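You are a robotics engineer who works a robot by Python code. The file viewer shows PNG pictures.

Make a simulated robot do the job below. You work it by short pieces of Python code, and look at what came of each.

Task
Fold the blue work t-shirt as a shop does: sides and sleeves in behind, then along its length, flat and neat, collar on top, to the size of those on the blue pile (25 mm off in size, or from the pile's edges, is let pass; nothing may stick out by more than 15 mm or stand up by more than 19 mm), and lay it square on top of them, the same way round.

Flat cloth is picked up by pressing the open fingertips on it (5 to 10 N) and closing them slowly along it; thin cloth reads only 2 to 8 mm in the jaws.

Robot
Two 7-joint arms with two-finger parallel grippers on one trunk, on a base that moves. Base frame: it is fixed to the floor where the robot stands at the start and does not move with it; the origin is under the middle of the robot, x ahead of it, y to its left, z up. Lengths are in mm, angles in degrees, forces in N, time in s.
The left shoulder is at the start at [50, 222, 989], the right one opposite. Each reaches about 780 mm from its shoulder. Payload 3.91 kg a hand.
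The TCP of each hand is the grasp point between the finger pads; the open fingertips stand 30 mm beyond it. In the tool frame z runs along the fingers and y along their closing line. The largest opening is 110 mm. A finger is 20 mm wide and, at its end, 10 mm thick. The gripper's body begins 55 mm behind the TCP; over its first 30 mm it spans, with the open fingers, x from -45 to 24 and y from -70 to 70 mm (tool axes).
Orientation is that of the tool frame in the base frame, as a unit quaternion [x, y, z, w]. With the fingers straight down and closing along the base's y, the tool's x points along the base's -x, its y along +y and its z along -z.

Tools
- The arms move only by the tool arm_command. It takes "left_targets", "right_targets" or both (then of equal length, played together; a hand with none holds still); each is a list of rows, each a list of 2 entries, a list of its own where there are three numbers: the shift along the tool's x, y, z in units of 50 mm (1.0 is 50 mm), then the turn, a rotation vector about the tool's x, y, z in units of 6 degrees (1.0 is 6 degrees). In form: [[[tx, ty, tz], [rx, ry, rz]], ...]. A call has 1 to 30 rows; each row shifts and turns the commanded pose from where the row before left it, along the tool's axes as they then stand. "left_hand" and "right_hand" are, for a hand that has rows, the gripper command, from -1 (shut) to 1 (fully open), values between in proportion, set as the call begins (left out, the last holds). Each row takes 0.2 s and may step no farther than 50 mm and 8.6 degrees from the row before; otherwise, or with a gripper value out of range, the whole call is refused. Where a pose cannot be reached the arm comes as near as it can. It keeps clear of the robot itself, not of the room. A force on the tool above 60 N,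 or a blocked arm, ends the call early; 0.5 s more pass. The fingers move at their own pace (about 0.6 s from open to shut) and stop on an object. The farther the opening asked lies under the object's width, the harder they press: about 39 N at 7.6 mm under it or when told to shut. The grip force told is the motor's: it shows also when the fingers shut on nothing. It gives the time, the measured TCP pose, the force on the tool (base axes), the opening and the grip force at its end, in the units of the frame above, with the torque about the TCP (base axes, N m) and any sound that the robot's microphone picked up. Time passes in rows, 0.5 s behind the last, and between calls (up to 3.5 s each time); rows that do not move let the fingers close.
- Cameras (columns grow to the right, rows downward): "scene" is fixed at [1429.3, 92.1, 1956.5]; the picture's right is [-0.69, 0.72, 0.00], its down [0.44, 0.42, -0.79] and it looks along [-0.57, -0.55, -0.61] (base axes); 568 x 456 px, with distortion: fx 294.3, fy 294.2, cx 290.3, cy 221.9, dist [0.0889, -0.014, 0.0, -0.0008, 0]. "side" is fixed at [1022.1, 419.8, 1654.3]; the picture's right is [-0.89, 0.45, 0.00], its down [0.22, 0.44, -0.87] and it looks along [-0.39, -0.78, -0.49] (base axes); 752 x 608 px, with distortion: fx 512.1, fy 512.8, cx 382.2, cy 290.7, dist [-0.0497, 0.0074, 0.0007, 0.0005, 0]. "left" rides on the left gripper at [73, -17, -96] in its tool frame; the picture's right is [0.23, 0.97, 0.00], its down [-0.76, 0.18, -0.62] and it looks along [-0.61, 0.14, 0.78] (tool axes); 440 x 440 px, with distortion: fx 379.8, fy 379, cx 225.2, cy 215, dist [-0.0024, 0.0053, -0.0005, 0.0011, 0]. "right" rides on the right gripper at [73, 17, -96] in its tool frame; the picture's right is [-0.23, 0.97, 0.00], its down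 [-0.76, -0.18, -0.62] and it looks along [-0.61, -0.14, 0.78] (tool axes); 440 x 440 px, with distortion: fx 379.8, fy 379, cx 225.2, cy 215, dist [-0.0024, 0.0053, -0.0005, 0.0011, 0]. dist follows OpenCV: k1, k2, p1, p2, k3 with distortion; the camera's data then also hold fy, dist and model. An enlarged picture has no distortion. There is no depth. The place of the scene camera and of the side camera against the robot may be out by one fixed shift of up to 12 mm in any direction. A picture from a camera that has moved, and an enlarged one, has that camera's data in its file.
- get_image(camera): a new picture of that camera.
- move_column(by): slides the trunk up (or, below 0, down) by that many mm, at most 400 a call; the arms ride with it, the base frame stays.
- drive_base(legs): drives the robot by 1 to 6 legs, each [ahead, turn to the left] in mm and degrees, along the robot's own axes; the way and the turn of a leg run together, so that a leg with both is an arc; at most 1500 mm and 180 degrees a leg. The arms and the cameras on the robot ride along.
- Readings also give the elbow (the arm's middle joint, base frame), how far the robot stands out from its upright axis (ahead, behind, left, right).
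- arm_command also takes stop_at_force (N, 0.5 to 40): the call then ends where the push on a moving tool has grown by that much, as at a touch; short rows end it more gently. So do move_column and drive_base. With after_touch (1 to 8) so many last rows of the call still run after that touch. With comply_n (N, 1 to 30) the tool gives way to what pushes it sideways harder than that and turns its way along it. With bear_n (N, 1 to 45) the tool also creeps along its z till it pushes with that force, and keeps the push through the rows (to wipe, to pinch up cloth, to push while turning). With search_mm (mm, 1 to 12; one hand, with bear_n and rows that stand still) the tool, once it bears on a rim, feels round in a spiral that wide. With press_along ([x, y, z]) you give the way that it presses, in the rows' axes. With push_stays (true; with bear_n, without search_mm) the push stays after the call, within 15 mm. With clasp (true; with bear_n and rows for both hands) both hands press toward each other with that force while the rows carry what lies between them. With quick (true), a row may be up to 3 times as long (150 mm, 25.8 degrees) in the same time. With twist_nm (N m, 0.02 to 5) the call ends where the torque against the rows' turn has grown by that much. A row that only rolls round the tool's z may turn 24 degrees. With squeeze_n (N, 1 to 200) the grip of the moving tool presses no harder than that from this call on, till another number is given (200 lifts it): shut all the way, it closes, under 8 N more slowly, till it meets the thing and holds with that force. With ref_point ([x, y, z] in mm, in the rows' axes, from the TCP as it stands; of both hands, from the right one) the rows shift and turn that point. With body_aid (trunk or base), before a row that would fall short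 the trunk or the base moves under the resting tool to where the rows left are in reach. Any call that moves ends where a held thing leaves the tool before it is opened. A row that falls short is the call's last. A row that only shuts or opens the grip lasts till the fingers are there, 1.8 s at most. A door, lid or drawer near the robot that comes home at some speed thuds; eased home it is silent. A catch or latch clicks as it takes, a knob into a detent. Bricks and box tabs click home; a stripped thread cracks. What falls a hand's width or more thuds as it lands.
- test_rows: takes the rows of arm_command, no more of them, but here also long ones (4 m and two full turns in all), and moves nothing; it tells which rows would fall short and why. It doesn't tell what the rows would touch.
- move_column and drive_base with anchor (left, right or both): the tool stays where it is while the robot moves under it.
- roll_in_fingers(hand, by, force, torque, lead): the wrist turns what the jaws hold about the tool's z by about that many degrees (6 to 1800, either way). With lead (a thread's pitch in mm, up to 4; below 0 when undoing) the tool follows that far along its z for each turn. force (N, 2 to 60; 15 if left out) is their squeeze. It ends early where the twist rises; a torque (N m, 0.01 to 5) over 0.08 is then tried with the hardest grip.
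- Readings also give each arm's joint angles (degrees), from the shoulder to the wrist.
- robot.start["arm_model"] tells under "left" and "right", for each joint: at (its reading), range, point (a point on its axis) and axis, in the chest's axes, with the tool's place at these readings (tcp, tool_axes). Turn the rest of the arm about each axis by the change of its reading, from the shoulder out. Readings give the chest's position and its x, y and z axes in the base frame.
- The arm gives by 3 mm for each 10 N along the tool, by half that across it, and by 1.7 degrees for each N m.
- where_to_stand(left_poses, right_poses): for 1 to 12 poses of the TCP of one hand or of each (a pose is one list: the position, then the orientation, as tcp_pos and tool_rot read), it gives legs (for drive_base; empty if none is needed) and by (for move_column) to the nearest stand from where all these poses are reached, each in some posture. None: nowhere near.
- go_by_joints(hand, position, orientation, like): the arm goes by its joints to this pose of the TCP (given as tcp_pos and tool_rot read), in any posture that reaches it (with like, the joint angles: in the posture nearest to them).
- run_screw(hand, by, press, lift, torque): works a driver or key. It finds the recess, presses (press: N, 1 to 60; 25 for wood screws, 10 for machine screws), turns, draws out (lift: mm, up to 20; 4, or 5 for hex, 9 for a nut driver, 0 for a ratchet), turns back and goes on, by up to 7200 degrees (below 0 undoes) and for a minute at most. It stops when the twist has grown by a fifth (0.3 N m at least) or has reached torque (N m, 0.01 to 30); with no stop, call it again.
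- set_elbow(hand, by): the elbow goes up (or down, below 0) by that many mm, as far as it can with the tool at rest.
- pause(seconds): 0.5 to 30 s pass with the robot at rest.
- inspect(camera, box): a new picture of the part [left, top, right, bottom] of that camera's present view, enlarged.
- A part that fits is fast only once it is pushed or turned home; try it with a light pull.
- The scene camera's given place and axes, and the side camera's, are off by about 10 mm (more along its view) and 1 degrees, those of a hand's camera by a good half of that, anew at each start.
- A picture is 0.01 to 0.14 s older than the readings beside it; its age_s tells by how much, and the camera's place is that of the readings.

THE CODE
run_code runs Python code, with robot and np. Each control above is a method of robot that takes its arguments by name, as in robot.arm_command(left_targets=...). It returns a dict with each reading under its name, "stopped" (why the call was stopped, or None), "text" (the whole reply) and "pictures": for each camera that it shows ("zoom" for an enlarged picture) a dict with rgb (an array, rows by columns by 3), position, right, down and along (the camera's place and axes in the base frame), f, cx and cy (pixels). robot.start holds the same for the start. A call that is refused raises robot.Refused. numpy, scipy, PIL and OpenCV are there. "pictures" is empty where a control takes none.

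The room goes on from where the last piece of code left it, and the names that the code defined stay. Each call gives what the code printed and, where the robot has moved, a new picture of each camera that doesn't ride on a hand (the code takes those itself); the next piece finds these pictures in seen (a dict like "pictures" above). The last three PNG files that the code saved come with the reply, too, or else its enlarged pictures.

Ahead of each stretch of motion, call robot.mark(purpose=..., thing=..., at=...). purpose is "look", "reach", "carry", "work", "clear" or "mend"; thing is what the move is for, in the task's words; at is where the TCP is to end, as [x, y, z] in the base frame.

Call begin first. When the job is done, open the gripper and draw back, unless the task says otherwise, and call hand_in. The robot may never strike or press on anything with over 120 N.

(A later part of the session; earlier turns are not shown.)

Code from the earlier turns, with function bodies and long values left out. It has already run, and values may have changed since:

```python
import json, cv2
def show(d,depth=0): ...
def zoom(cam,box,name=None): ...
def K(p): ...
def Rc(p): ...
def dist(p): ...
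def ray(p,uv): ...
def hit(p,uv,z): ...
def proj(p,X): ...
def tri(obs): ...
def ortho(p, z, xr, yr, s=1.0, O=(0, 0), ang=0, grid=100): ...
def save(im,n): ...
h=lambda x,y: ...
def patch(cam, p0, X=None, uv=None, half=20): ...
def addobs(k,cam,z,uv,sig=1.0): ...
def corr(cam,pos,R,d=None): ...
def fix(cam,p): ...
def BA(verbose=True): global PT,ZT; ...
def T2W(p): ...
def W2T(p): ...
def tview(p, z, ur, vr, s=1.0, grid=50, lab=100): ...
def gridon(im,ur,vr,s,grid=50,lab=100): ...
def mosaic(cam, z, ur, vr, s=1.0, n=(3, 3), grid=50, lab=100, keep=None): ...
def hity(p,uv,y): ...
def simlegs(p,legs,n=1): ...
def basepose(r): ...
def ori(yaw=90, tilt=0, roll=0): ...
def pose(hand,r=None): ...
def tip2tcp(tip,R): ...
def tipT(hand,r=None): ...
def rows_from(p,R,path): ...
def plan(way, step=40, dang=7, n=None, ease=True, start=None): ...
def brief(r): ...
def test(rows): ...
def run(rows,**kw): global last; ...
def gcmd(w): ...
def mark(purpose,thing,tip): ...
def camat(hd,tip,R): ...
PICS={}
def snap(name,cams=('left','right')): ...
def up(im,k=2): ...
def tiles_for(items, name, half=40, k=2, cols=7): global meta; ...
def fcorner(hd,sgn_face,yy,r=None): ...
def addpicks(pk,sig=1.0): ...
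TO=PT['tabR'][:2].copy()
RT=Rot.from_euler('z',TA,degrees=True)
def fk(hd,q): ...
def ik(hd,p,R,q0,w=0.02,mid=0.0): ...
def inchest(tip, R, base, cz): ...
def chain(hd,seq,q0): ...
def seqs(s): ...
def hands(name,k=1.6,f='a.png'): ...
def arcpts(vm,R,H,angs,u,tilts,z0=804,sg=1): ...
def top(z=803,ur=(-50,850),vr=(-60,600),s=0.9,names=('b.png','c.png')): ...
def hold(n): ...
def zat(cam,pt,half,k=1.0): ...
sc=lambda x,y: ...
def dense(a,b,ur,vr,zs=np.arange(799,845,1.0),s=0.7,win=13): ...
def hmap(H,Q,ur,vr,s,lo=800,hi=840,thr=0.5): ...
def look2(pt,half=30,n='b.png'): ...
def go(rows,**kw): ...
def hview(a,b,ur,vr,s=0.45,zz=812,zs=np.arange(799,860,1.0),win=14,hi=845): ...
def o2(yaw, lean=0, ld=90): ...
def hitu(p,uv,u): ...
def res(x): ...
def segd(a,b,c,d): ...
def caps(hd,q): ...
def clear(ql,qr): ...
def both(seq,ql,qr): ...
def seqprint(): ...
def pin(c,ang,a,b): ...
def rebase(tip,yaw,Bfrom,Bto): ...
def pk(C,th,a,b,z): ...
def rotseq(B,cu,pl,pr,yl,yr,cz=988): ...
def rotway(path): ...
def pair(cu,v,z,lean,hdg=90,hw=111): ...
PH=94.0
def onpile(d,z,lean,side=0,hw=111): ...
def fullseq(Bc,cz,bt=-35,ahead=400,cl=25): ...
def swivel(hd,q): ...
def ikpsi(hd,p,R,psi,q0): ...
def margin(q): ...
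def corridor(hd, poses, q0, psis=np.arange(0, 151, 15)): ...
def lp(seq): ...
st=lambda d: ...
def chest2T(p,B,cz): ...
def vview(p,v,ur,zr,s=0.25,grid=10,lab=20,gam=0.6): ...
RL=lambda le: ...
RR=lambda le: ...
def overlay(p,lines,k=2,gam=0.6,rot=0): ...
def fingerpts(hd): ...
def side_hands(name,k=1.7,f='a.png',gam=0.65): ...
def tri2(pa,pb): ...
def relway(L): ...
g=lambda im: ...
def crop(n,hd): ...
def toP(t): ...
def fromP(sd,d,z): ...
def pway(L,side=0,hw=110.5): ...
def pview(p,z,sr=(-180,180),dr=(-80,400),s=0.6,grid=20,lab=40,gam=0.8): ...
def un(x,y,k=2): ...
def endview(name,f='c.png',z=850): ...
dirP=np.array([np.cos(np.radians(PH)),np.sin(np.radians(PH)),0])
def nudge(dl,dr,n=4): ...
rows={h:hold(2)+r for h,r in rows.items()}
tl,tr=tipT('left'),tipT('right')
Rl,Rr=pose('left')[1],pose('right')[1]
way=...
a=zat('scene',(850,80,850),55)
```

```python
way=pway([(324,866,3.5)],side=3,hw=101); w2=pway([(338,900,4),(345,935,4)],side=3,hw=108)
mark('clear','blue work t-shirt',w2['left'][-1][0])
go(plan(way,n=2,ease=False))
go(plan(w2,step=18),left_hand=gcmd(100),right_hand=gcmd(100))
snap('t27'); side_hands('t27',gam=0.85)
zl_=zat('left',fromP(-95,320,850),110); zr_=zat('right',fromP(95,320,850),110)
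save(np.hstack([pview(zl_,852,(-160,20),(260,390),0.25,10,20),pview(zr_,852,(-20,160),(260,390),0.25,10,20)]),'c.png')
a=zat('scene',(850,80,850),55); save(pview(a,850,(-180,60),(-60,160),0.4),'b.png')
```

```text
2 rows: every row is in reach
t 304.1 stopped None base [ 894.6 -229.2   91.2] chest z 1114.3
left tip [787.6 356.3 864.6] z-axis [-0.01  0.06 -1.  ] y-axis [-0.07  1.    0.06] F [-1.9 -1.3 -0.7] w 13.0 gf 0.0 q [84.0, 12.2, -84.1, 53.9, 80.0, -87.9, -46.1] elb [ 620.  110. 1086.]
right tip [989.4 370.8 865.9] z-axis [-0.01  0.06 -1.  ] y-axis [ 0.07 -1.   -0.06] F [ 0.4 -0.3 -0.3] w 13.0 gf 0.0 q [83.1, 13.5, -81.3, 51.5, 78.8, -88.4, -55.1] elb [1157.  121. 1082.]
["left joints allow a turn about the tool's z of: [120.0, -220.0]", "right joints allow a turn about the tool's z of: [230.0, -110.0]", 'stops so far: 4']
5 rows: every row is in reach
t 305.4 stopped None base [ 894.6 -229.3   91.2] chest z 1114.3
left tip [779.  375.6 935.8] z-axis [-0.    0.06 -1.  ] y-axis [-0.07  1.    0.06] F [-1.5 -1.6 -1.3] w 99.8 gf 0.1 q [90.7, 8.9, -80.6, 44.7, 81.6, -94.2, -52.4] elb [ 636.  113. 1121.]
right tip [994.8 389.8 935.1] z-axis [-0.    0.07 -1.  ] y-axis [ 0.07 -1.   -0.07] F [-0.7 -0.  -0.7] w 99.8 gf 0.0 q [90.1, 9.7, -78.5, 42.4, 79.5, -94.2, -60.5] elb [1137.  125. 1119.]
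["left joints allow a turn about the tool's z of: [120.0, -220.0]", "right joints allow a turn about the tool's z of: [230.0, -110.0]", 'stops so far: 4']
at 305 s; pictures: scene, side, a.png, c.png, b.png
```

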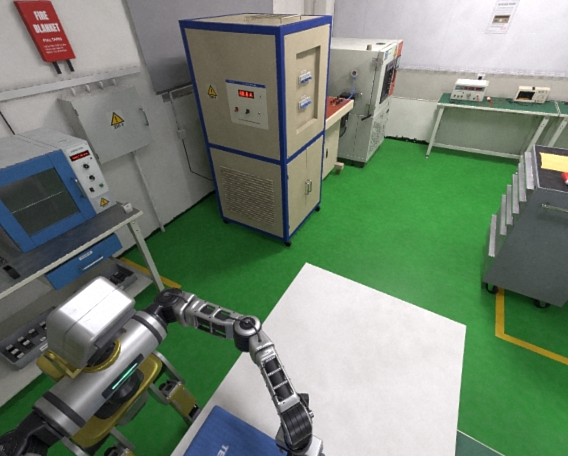

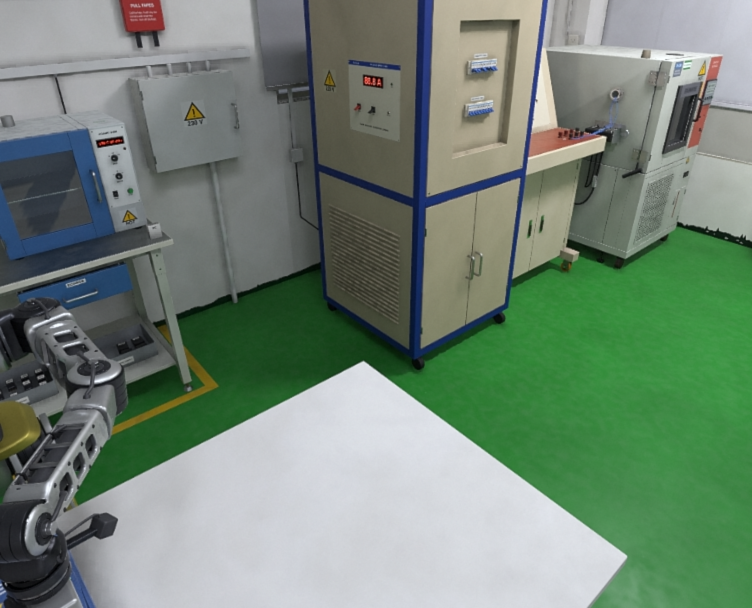

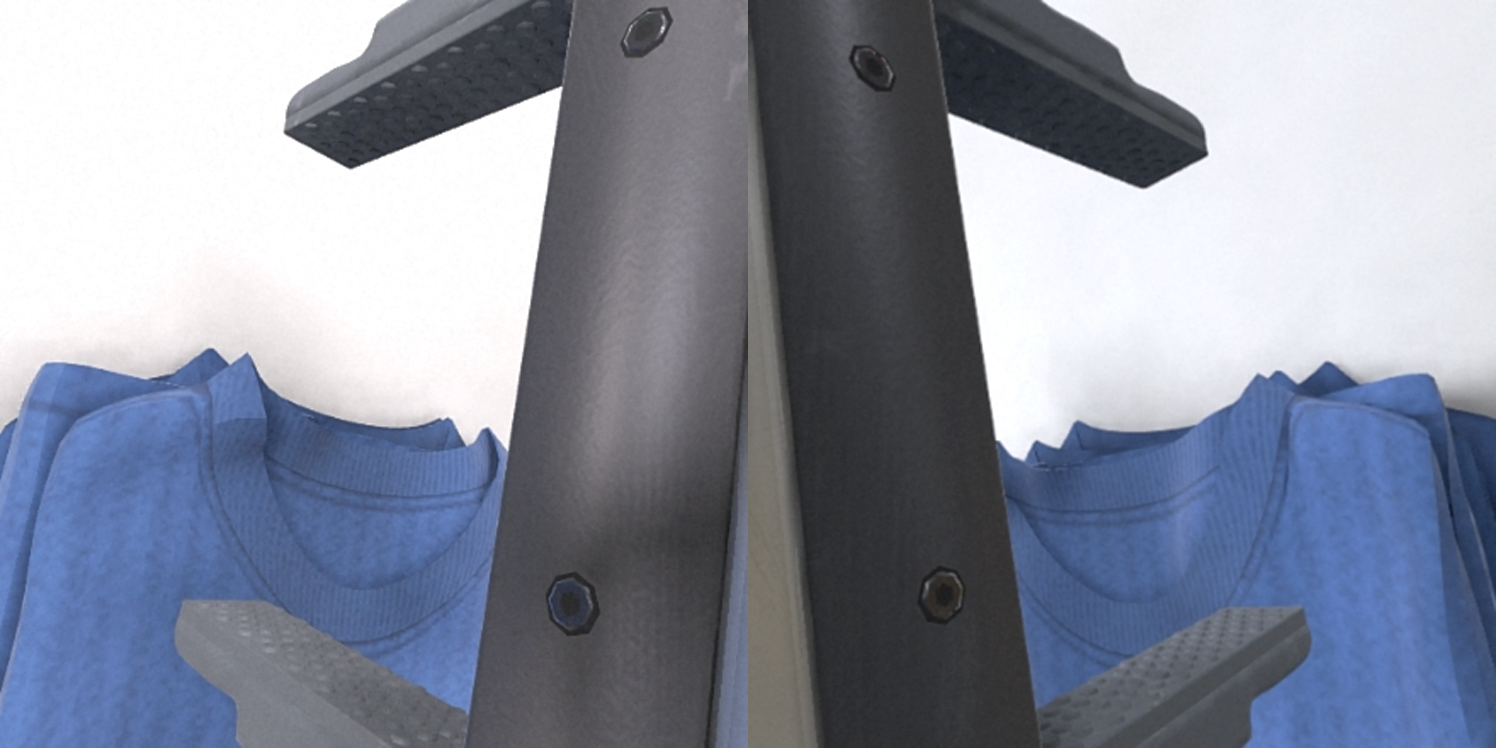

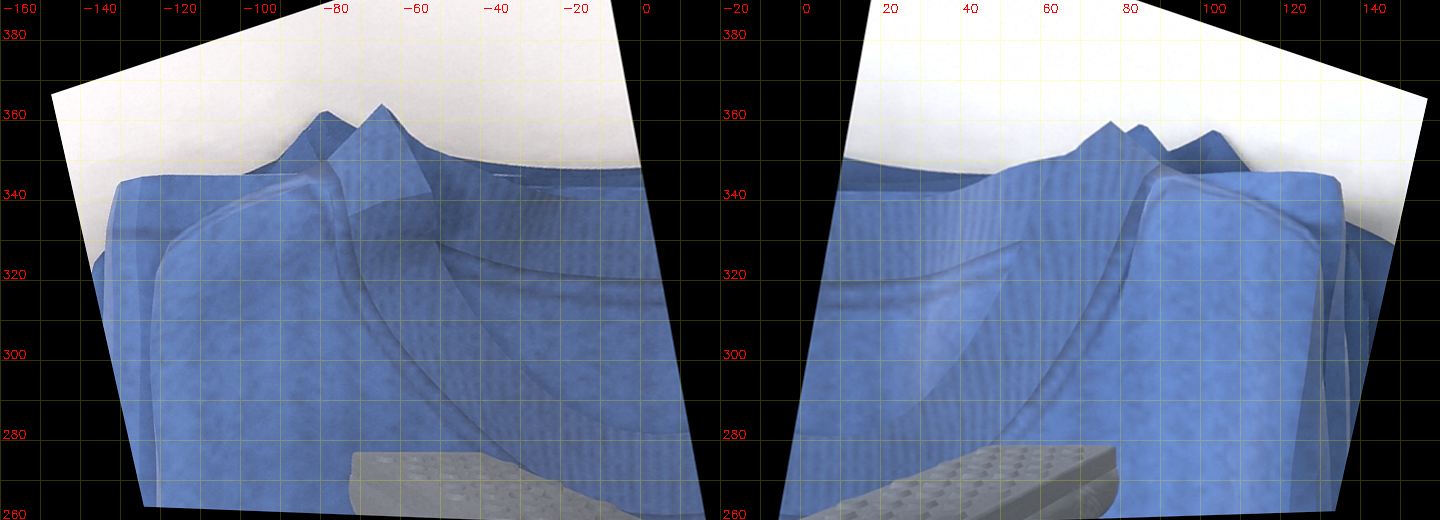

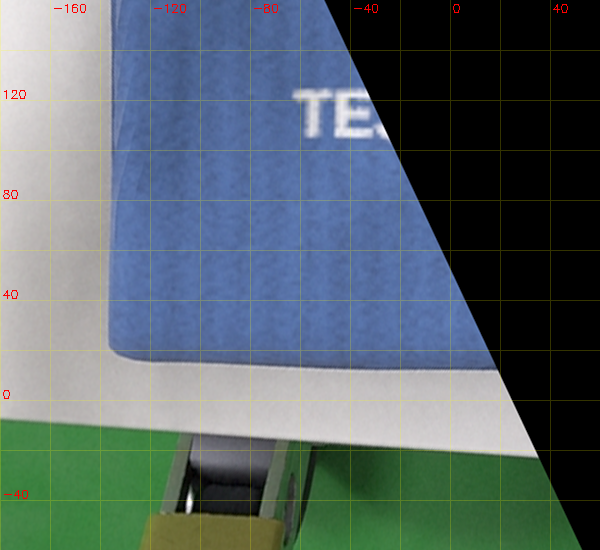

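```python
mark('clear','blue work t-shirt',onpile(60,1020,4,3,112)[0][0])
for i,(d,z) in enumerate([(250,985),(160,1005),(70,1015)]):
    go(plan(pway([(d,z,4)],side=3,hw=110),step=30,ease=False)); snap(f'u{i}')
side_hands('u1',gam=0.85,f='a.png'); side_hands('u2',gam=0.85,f='b.png')
pl,pr=fix('left',PICS[('u1','left')]),fix('right',PICS[('u1','right')])
save(np.hstack([pview(pl,855,(-180,180),(-30,400),0.55),pview(pr,855,(-180,180),(-30,400),0.55)]),'c.png')
```

```text
4 rows: every row is in reach
t 306.8 stopped None base [ 894.6 -229.2   91.2] chest z 1114.9
left tip [783.1 280.4 983.7] z-axis [-0.01  0.07 -1.  ] y-axis [-0.07  0.99  0.07] F [ 1.  -2.6  0.9] w 99.8 gf 0.0 q [93.2, 23.7, -77.9, 81.5, 87.2, -101.5, -30.1] elb [ 561.   94. 1135.]
right tip [1003.   296.7  984.3] z-axis [-0.    0.07 -1.  ] y-axis [ 0.07 -1.   -0.07] F [0.5 0.6 0. ] w 99.8 gf 0.0 q [91.7, 26.1, -75.5, 79.9, 85.6, -102.7, -39.4] elb [1221.  106. 1128.]
["left joints allow a turn about the tool's z of: [140.0, -200.0]", "right joints allow a turn about the tool's z of: [210.0, -130.0]", 'stops so far: 4']
4 rows: every row is in reach
t 308.1 stopped None base [ 894.6 -229.3   91.2] chest z 1115.9
left tip [ 790.   191.  1004.9] z-axis [-0.    0.07 -1.  ] y-axis [-0.07  1.    0.07] F [-0.3 -1.   0.9] w 99.8 gf 0.2 q [97.9, 30.8, -78.8, 103.8, 96.3, -101.9, -13.6] elb [ 527.   76. 1156.]
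right tip [1010.7  206.5 1004.3] z-axis [-0.    0.07 -1.  ] y-axis [ 0.07 -1.   -0.07] F [ 0.1  0.7 -0.8] w 99.8 gf 0.0 q [98.9, 36.5, -80.5, 104.0, 96.8, -100.9, -24.0] elb [1269.   79. 1158.]
["left joints allow a turn about the tool's z of: [150.0, -190.0]", "right joints allow a turn about the tool's z of: [200.0, -140.0]", 'stops so far: 4']
4 rows: every row is in reach
t 309.4 stopped None base [ 894.6 -229.2   91.2] chest z 1114.6
left tip [ 796.7  101.6 1015.6] z-axis [-0.    0.07 -1.  ] y-axis [-0.07  1.    0.07] F [-0.5 -1.8  1.5] w 99.8 gf 0.1 q [103.9, 33.8, -78.9, 121.6, 105.8, -99.6, 2.4] elb [ 514.   63. 1181.]
right tip [1015.6  116.3 1015.8] z-axis [-0.01  0.07 -1.  ] y-axis [ 0.07 -0.99 -0.07] F [-1.1  1.  -0.2] w 99.8 gf 0.0 q [101.0, 42.1, -76.0, 123.4, 104.7, -102.3, -9.4] elb [1294.   61. 1164.]
["left joints allow a turn about the tool's z of: [170.0, -210.0]", "right joints allow a turn about the tool's z of: [190.0, -160.0]", 'stops so far: 4']
at 309 s; pictures: scene, side, a.png, b.png, c.png
```

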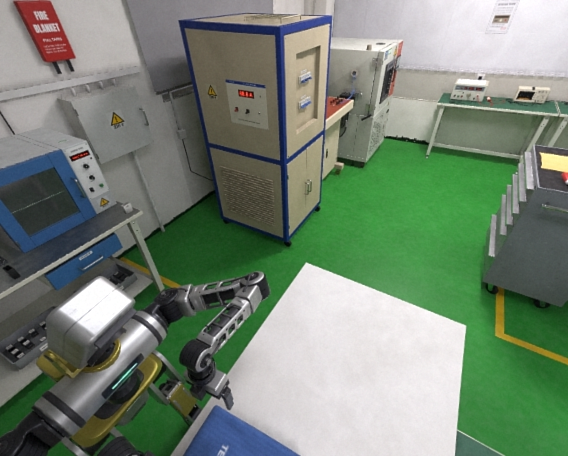

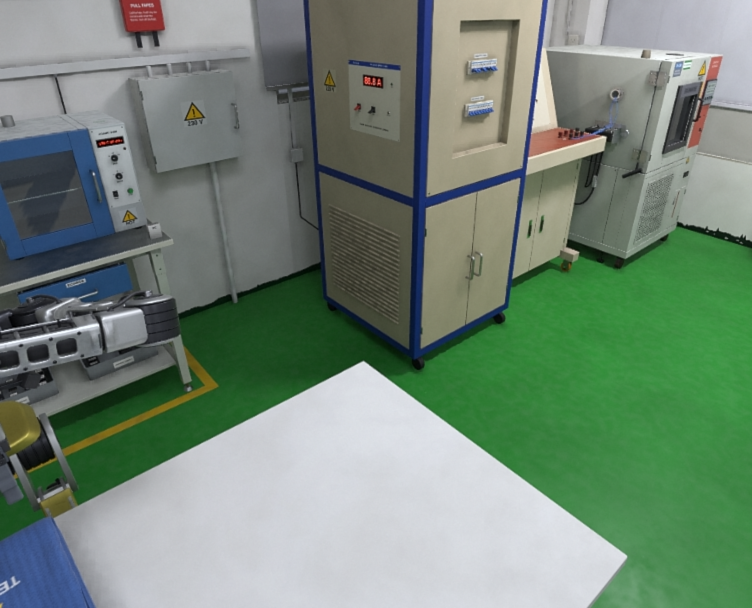

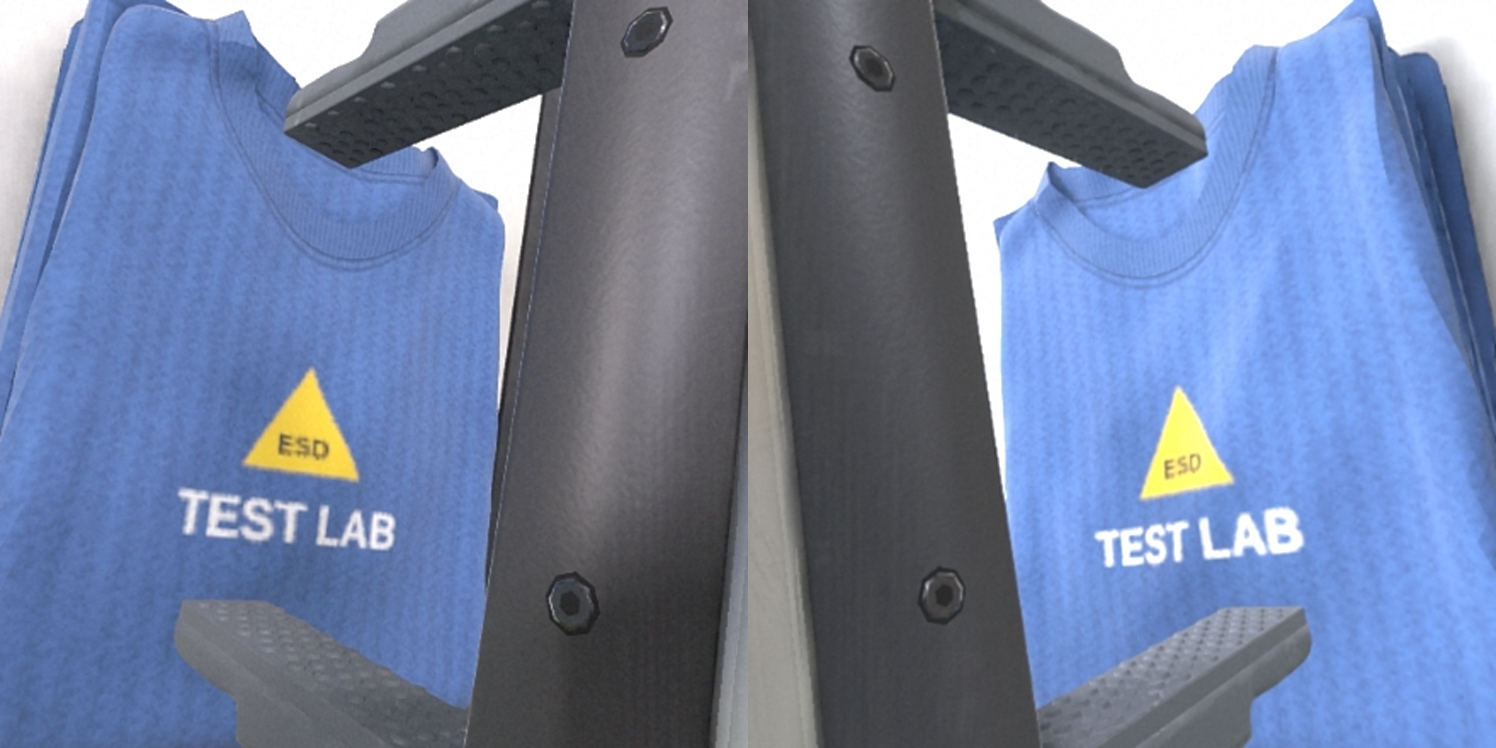

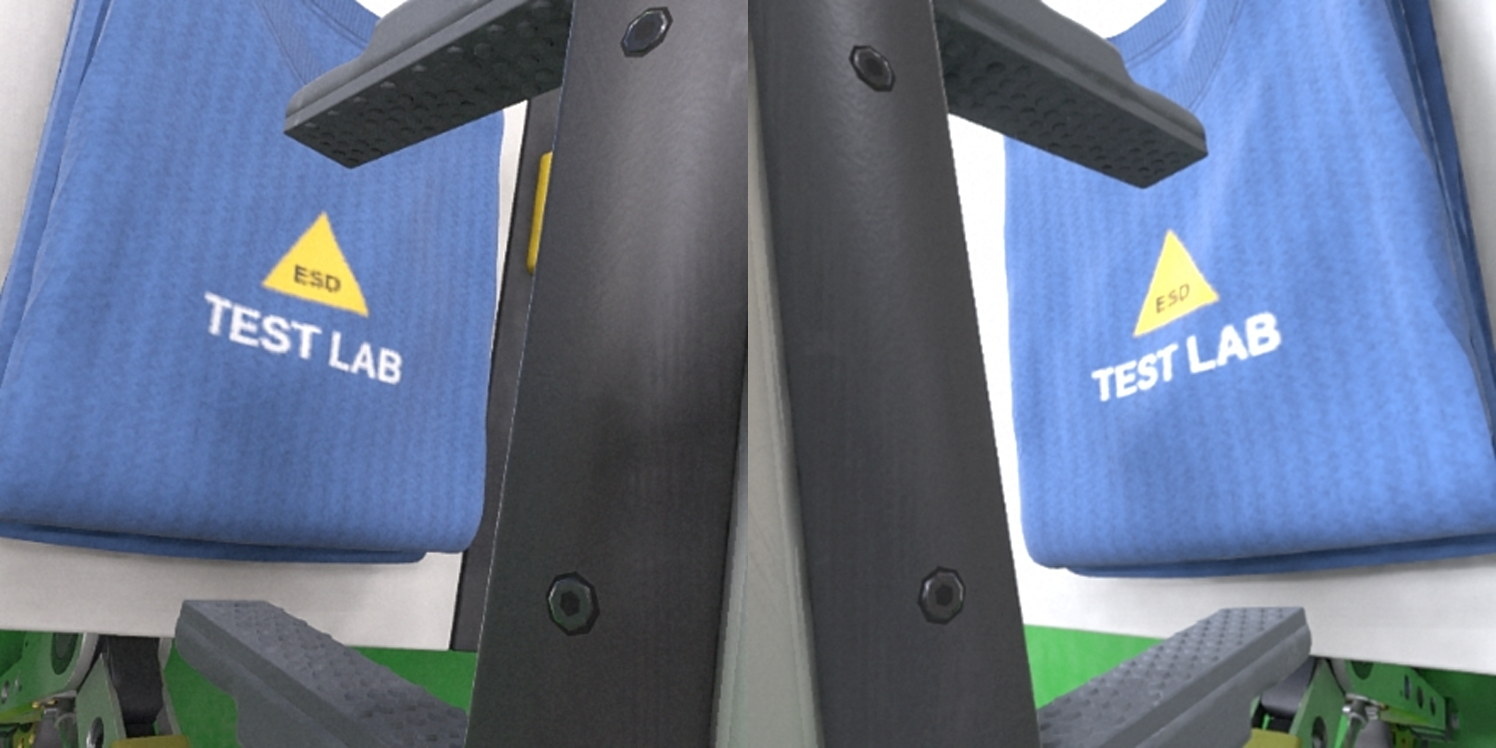

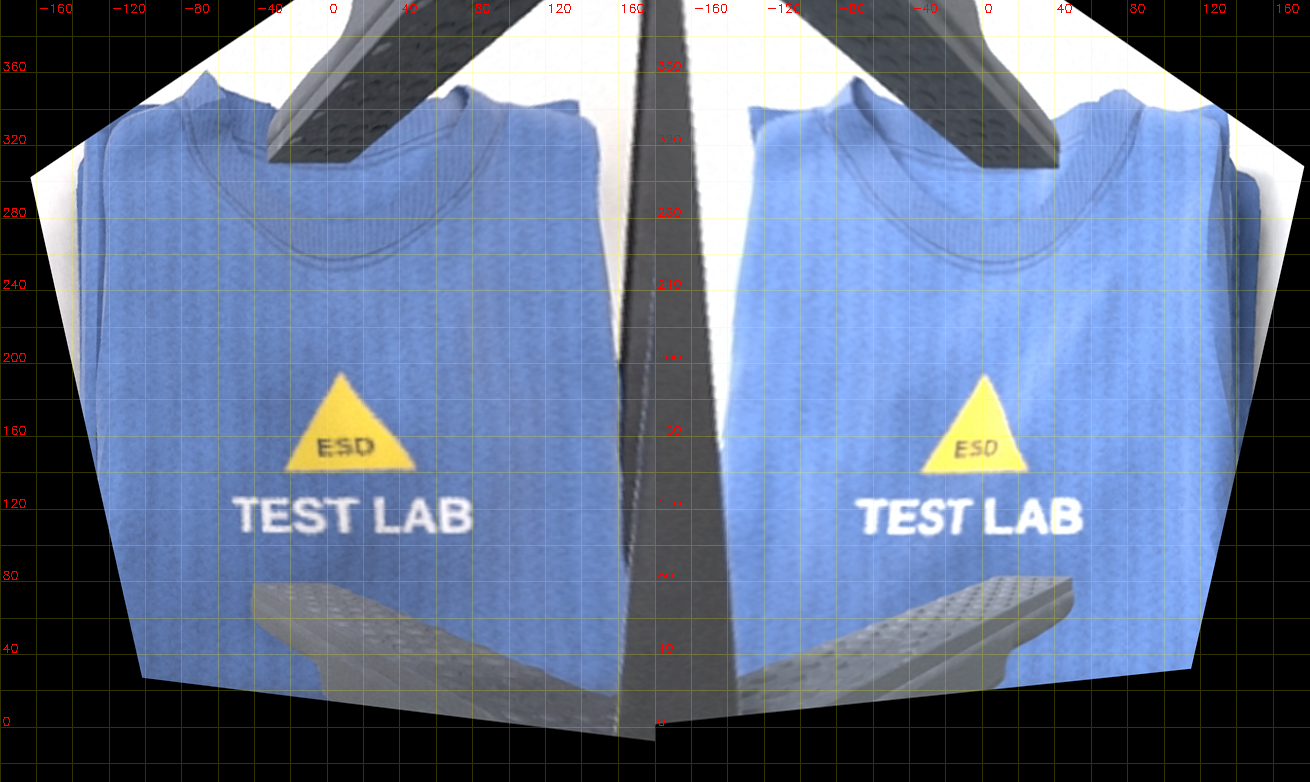

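```python
V={(n,c):fix(c,PICS[(n,c)]) for n in('t27','u0','u1','u2') for c in('left','right')}
def gmask(c):
    st_=np.stack([PICS[(n,c)]['rgb'].astype(float) for n in('t27','u0','u1','u2')]); m=np.median(st_,0)
    dark=((st_.max(3)<150)&((st_[...,2]-st_[...,0])<32)).sum(0)>=3
    return ~(cv2.dilate(cv2.morphologyEx(dark.astype('u1'),cv2.MORPH_CLOSE,np.ones((15,15))),np.ones((9,9)))>0)
GM={c:gmask(c) for c in('left','right')}
sr=(-160,165);dr=(-10,380);s=1.0
Sd,Dd=np.meshgrid(np.arange(sr[0],sr[1],s),np.arange(dr[1],dr[0],-s)); U_,V_,_=fromP(Sd.ravel(),Dd.ravel(),0)
def warp(k,z):
    p=V[k]; W=RT.apply(np.stack([U_,V_,np.full(U_.size,z)],1))+np.array([TO[0],TO[1],0])
    c=(W-np.array(p['position']))@Rc(p).T; Kp=K(p); uv=np.stack([Kp[0,0]*c[:,0]/c[:,2]+Kp[0,2],Kp[1,1]*c[:,1]/c[:,2]+Kp[1,2]],1).reshape(*Sd.shape,2).astype('f4')
    g_=cv2.remap(cv2.cvtColor(p['rgb'],cv2.COLOR_RGB2GRAY).astype('f4'),uv[...,0],uv[...,1],cv2.INTER_CUBIC)
    m=cv2.remap(GM[k[1]].astype('f4'),uv[...,0],uv[...,1],cv2.INTER_LINEAR)>0.99
    g_=np.log(np.maximum(g_,5)); g_=cv2.GaussianBlur(g_,(0,0),0.9)-cv2.GaussianBlur(g_,(0,0),3.5)
    return np.clip(g_,-0.03,0.03),cv2.erode(m.astype('u1'),np.ones((9,9))).astype('f4')
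import itertools
zs=np.arange(835,892,1.0); f=lambda x:cv2.GaussianBlur(x,(0,0),4.5); C=[]
for z in zs:
    Wp={k:warp(k,z) for k in V}; num=0;den=1e-3
    for k1,k2 in itertools.combinations(V,2):
        (A,ma),(B,mb)=Wp[k1],Wp[k2]; m=ma*mb; w=(f(m)>0.6)*(1.0 if k1[1]==k2[1] else 0.6)
        num=num+w*f(A*B*m)/np.sqrt(f(A*A*m)*f(B*B*m)+1e-12); den=den+w
    C.append(num/(den+0.3))
C=np.array(C); H=zs[C.argmax(0)]; Q=C.max(0)
col=cv2.applyColorMap(np.clip((H-845)/35*255,0,255).astype('u1'),cv2.COLORMAP_TURBO)[...,::-1].copy(); col[Q<0.2]=60; col=up(col,2.2).copy()
for sd in range(-130,135,20):
    for d in range(20,365,20):
        i,j=int((dr[1]-d)/s),int((sd-sr[0])/s)
        if Q[i,j]>0.2: cv2.putText(col,str(int(H[i,j]-800)),(int(j*2.2)-8,int(i*2.2)+4),0,.42,(255,255,255),1)
save(col,'a.png')
ins=(Q>0.25)&(np.abs(Sd-2)<122)&(Dd>22)&(Dd<330); print(np.percentile(H[ins],[1,10,25,50,75,90,99,99.9]))
```

```text
[841. 851. 859. 865. 870. 872. 888. 891.]
at 309 s; pictures: a.png
```

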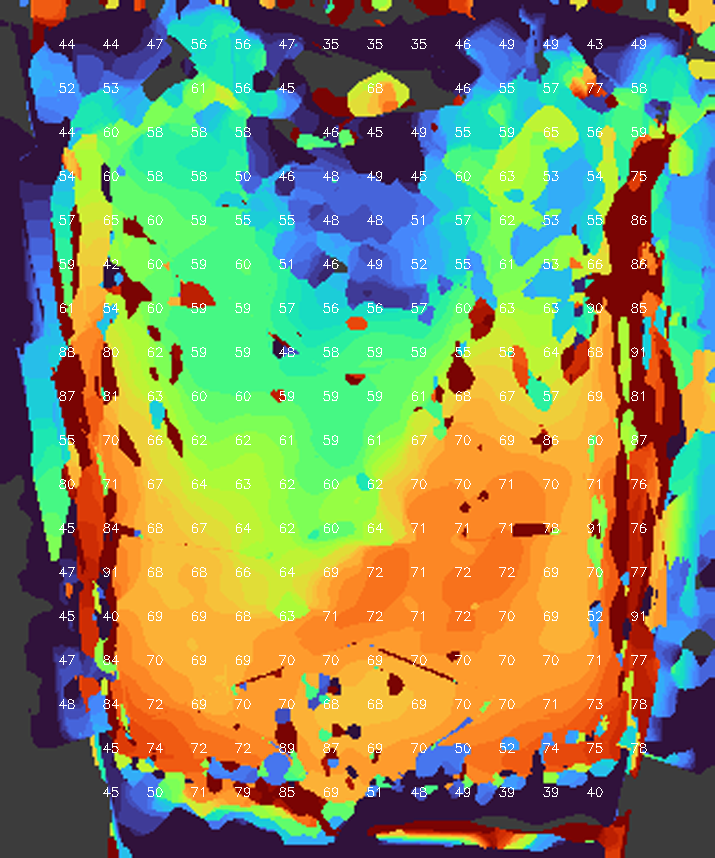

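```python
a,b=look2((815,120,865),half=30,n='b.png')
save(hview(a,b,(750,890),(30,230),s=0.33,zz=866,zs=np.arange(835,895,1.0),hi=885,win=20),'c.png')
zl_=zat('left',fromP(-125,130,860),95); zr_=zat('right',fromP(128,130,860),95)
g=lambda im:(255*(im/255.)**0.75).astype(np.uint8)
save(np.hstack([up(np.ascontiguousarray(np.rot90(g(zl_['rgb']),1)),1.7),up(np.ascontiguousarray(np.rot90(g(zr_['rgb']),3)),1.7)]),'a.png')
```

```text
at 309 s; pictures: b.png, c.png, a.png
```

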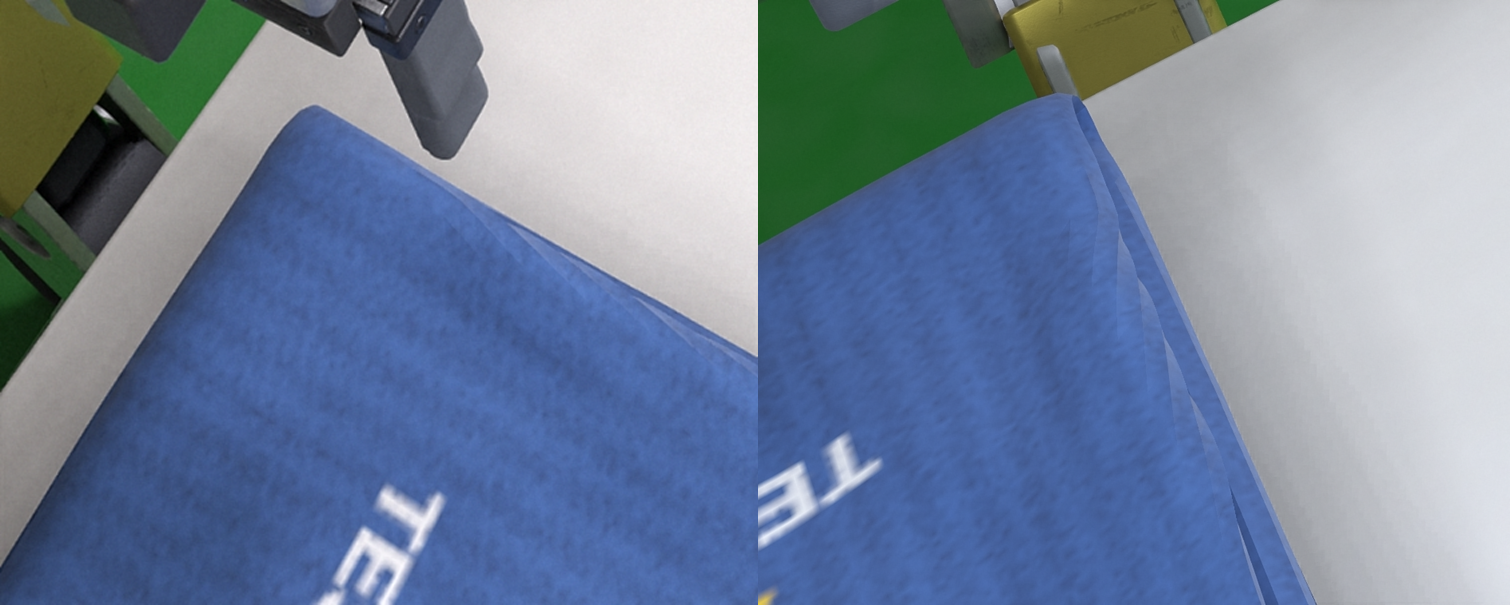

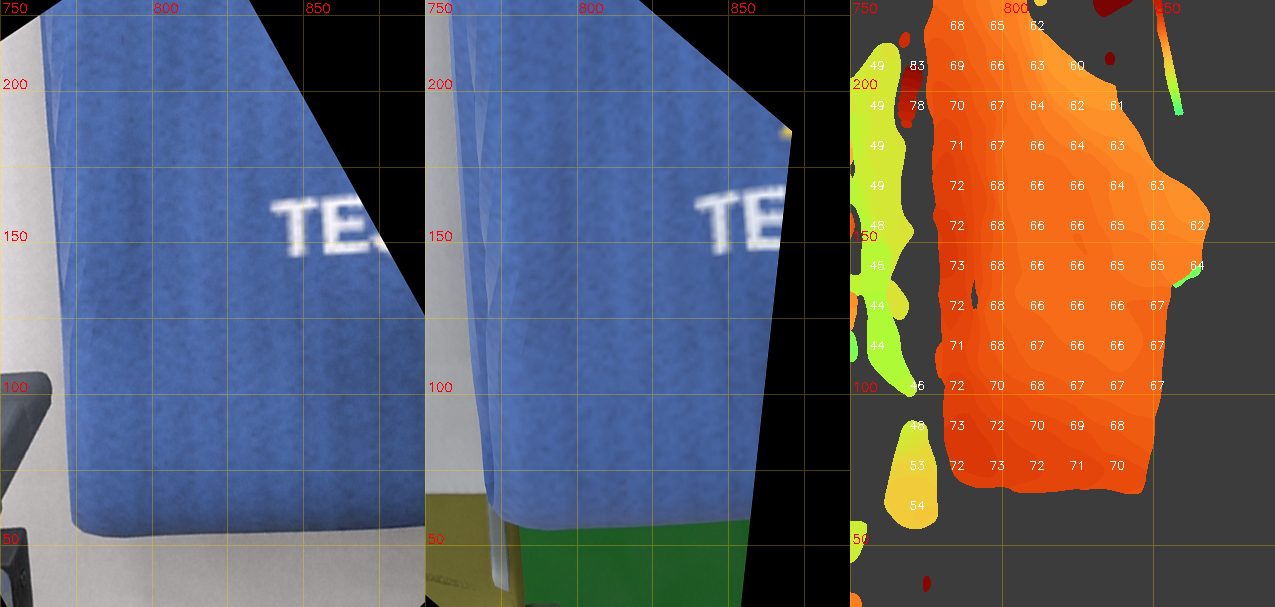

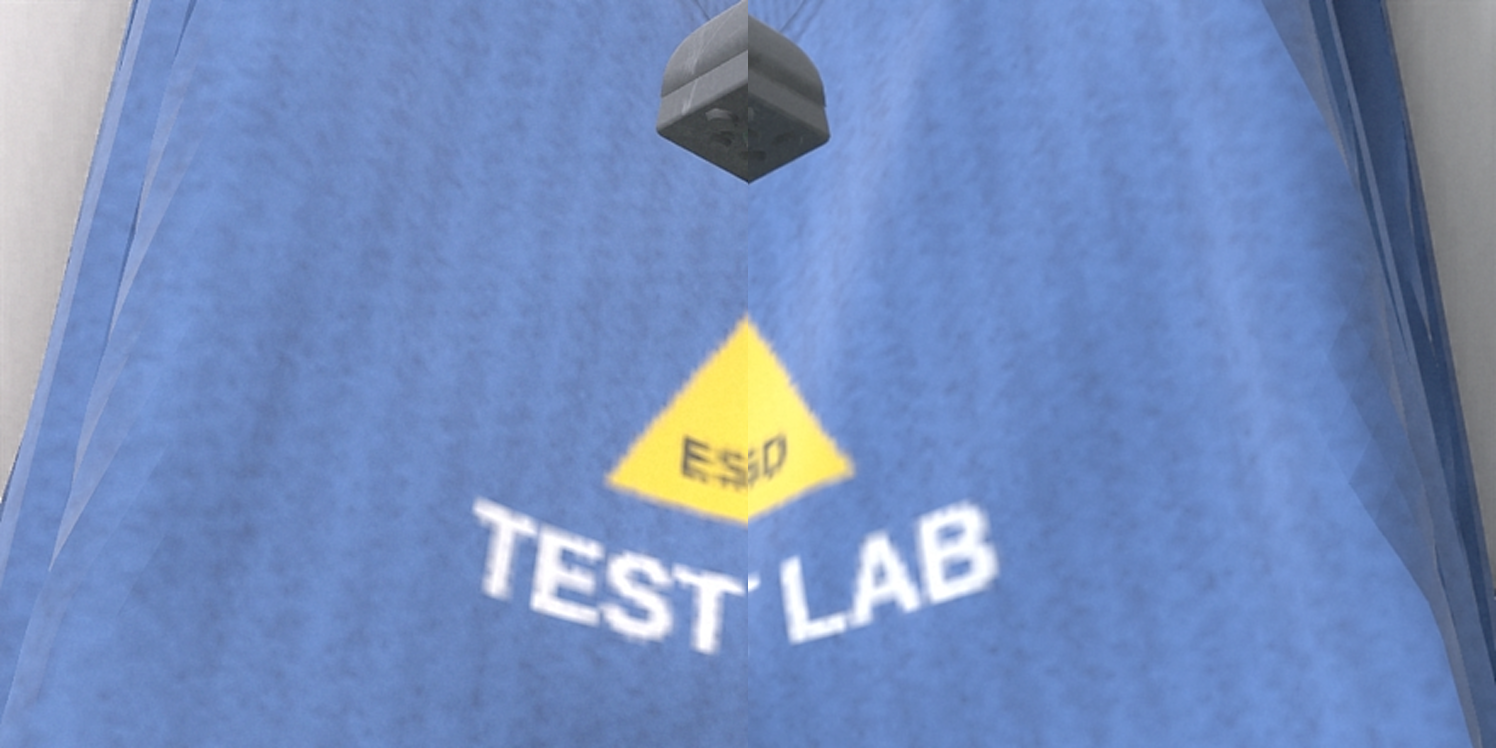

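```python
zA=zat('left',fromP(125,130,875),120); zB=zat('right',fromP(125,170,875),105); zC=zat('right',fromP(125,60,875),80)
ims=[pview(p,878,(80,160),(0,300),0.33,10,20,gam=0.9) for p in (zA,zB,zC,V[('u1','left')],V[('u1','right')])]
save(np.hstack(ims),'a.png')
print([toP(W2T(np.array(p['position']))) for p in (zA,zB,V[('u1','left')],V[('u1','right')])])
```

```text
[array([-176.8,   44.9, 1140.2]), array([ 185. ,   42.9, 1141.5]), array([-177. ,  134.6, 1129.6]), array([ 185.7,  133. , 1130.2])]
at 309 s; pictures: a.png
```

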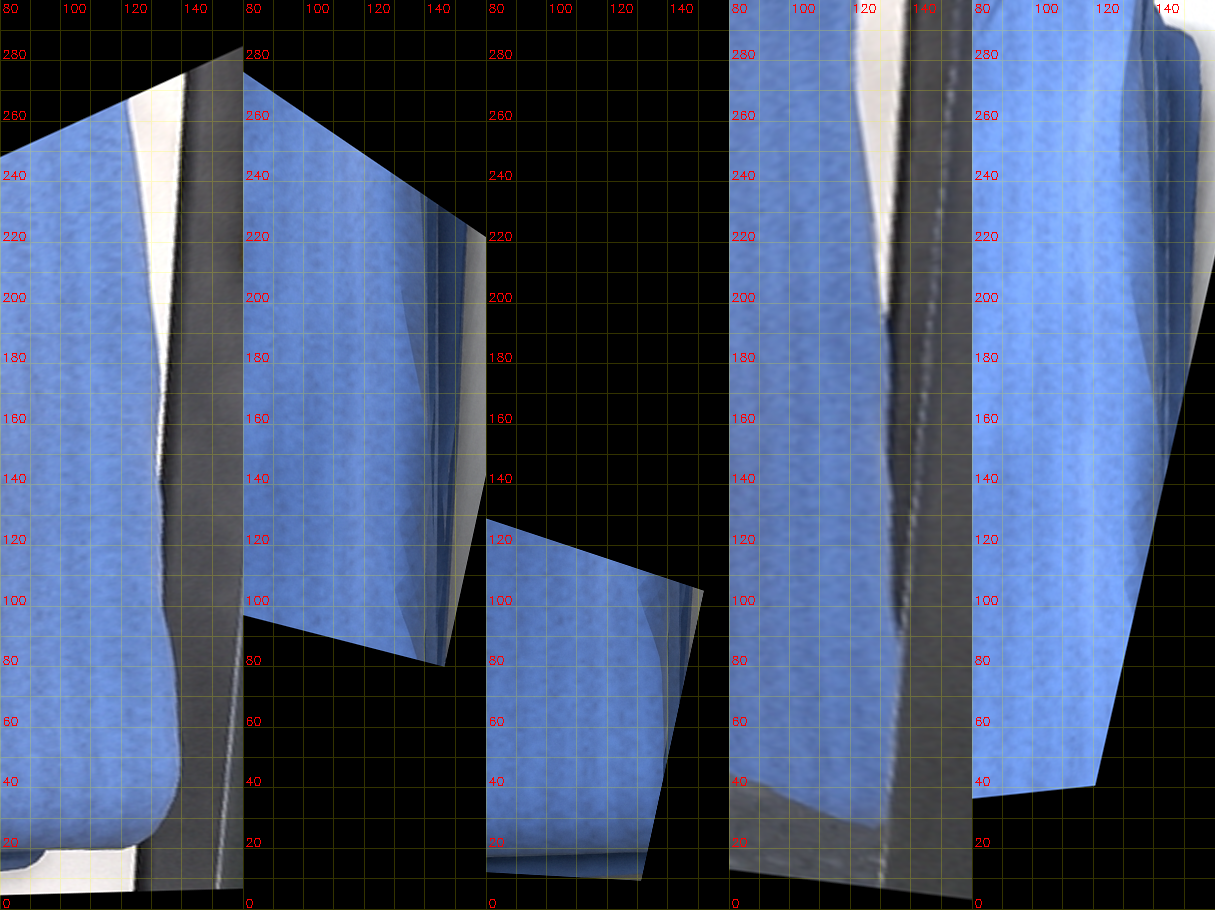

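```python
top_=np.hstack([pview(V[k],850,(-160,-40),(290,380),0.25,10,20,gam=0.9) for k in [('t27','left'),('u0','left'),('u0','right')]])
bot_=np.hstack([pview(V[k],850,(40,160),(290,380),0.25,10,20,gam=0.9) for k in [('t27','right'),('u0','right'),('u0','left')]])
save(np.vstack([top_,bot_]),'a.png')
print({k:toP(W2T(np.array(V[k]['position']))) for k in V})
save(np.hstack([pview(V[('u2',c)],z,(-170,170),(-40,80),0.5,10,20) for c,z in(('left',845),('right',845))]),'b.png')
```

```text
{('t27', 'left'): array([-175.5,  320.5, 1060.5]), ('t27', 'right'): array([ 183.1,  316.9, 1060.8]), ('u0', 'left'): array([-177.5,  223.7, 1108.5]), ('u0', 'right'): array([ 184.5,  223.3, 1110. ]), ('u1', 'left'): array([-177. ,  134.6, 1129.6]), ('u1', 'right'): array([ 185.7,  133. , 1130.2]), ('u2', 'left'): array([-176.8,   44.9, 1140.2]), ('u2', 'right'): array([ 185. ,   42.9, 1141.5])}
at 309 s; pictures: a.png, b.png
```

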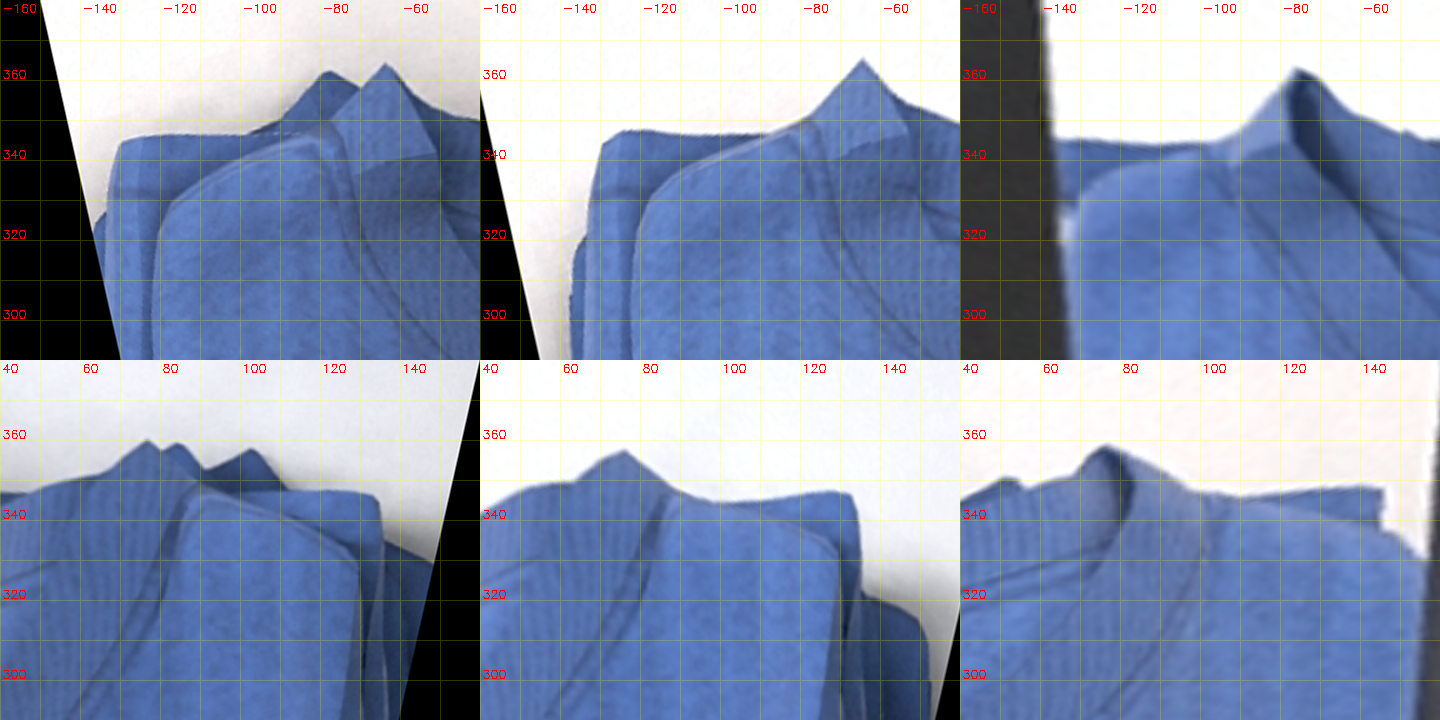

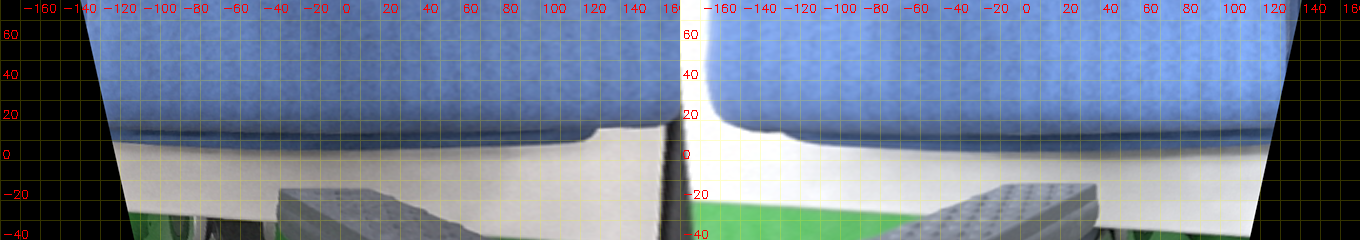

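```python
RLp=lambda le:o2(PH-90,le,PH); RRp=lambda le:o2(PH+90,le,PH)
def two(Ll,Lr): return {'left':[(fromP(sd,d,z),RLp(le)) for sd,d,z,le in Ll],'right':[(fromP(sd,d,z),RRp(le)) for sd,d,z,le in Lr]}
way=two([(-113,220,950,2),(-117,312,885,0),(-117,322,867,0)],[(118,220,950,2),(121,313,885,0),(121,323.5,867,0)])
mark('mend','blue work t-shirt',fromP(-117,322,850))
go(plan(way,step=28),left_hand=gcmd(36),right_hand=gcmd(36))
print(toP(tipT('left')),toP(tipT('right')))
def endview2(name,z=852,f='c.png',dr=(280,380),pts=True):
    out=[]
    for hd,sg in(('left',-1),('right',1)):
        p=zat(hd,fromP(sg*115,325,852),105); PICS[(name+'z',hd)]=p; sr=(-150,-50) if sg<0 else (55,155)
        im=pview(p,z,sr,dr,0.15,10,10,gam=0.85).copy()
        if pts:
            for X in fingerpts(hd):
                q=toP(X); cv2.circle(im,(int((q[0]-sr[0])/0.15),int((dr[1]-q[1])/0.15)),3,(255,0,0),-1)
        out.append(im)
    save(np.hstack(out),f)
snap('v0'); side_hands('v0',gam=0.85); endview2('v0')
```

```text
13 rows: every row is in reach
t 312.4 stopped None base [ 894.6 -229.2   91.2] chest z 1111.2
left tip [768.4 351.3 865.5] z-axis [-0.   -0.01 -1.  ] y-axis [-0.07  1.   -0.01] F [ 0.6 -3.   2.1] w 35.7 gf 0.1 q [87.3, 13.3, -90.1, 51.2, 88.5, -88.1, -49.5] elb [ 613.  109. 1097.]
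right tip [1006.6  369.6  866.1] z-axis [-0. -0. -1.] y-axis [ 0.07 -1.    0.  ] F [-0.6  0.9 -0.3] w 35.7 gf 0.0 q [86.5, 13.2, -87.9, 46.9, 86.7, -88.7, -59.0] elb [1155.  123. 1094.]
["left joints allow a turn about the tool's z of: [120.0, -220.0]", "right joints allow a turn about the tool's z of: [230.0, -110.0]", 'stops so far: 4']
[-117.5  321.3  865.5] [121.4 322.9 866.1]
at 312 s; pictures: scene, side, a.png, c.png
```

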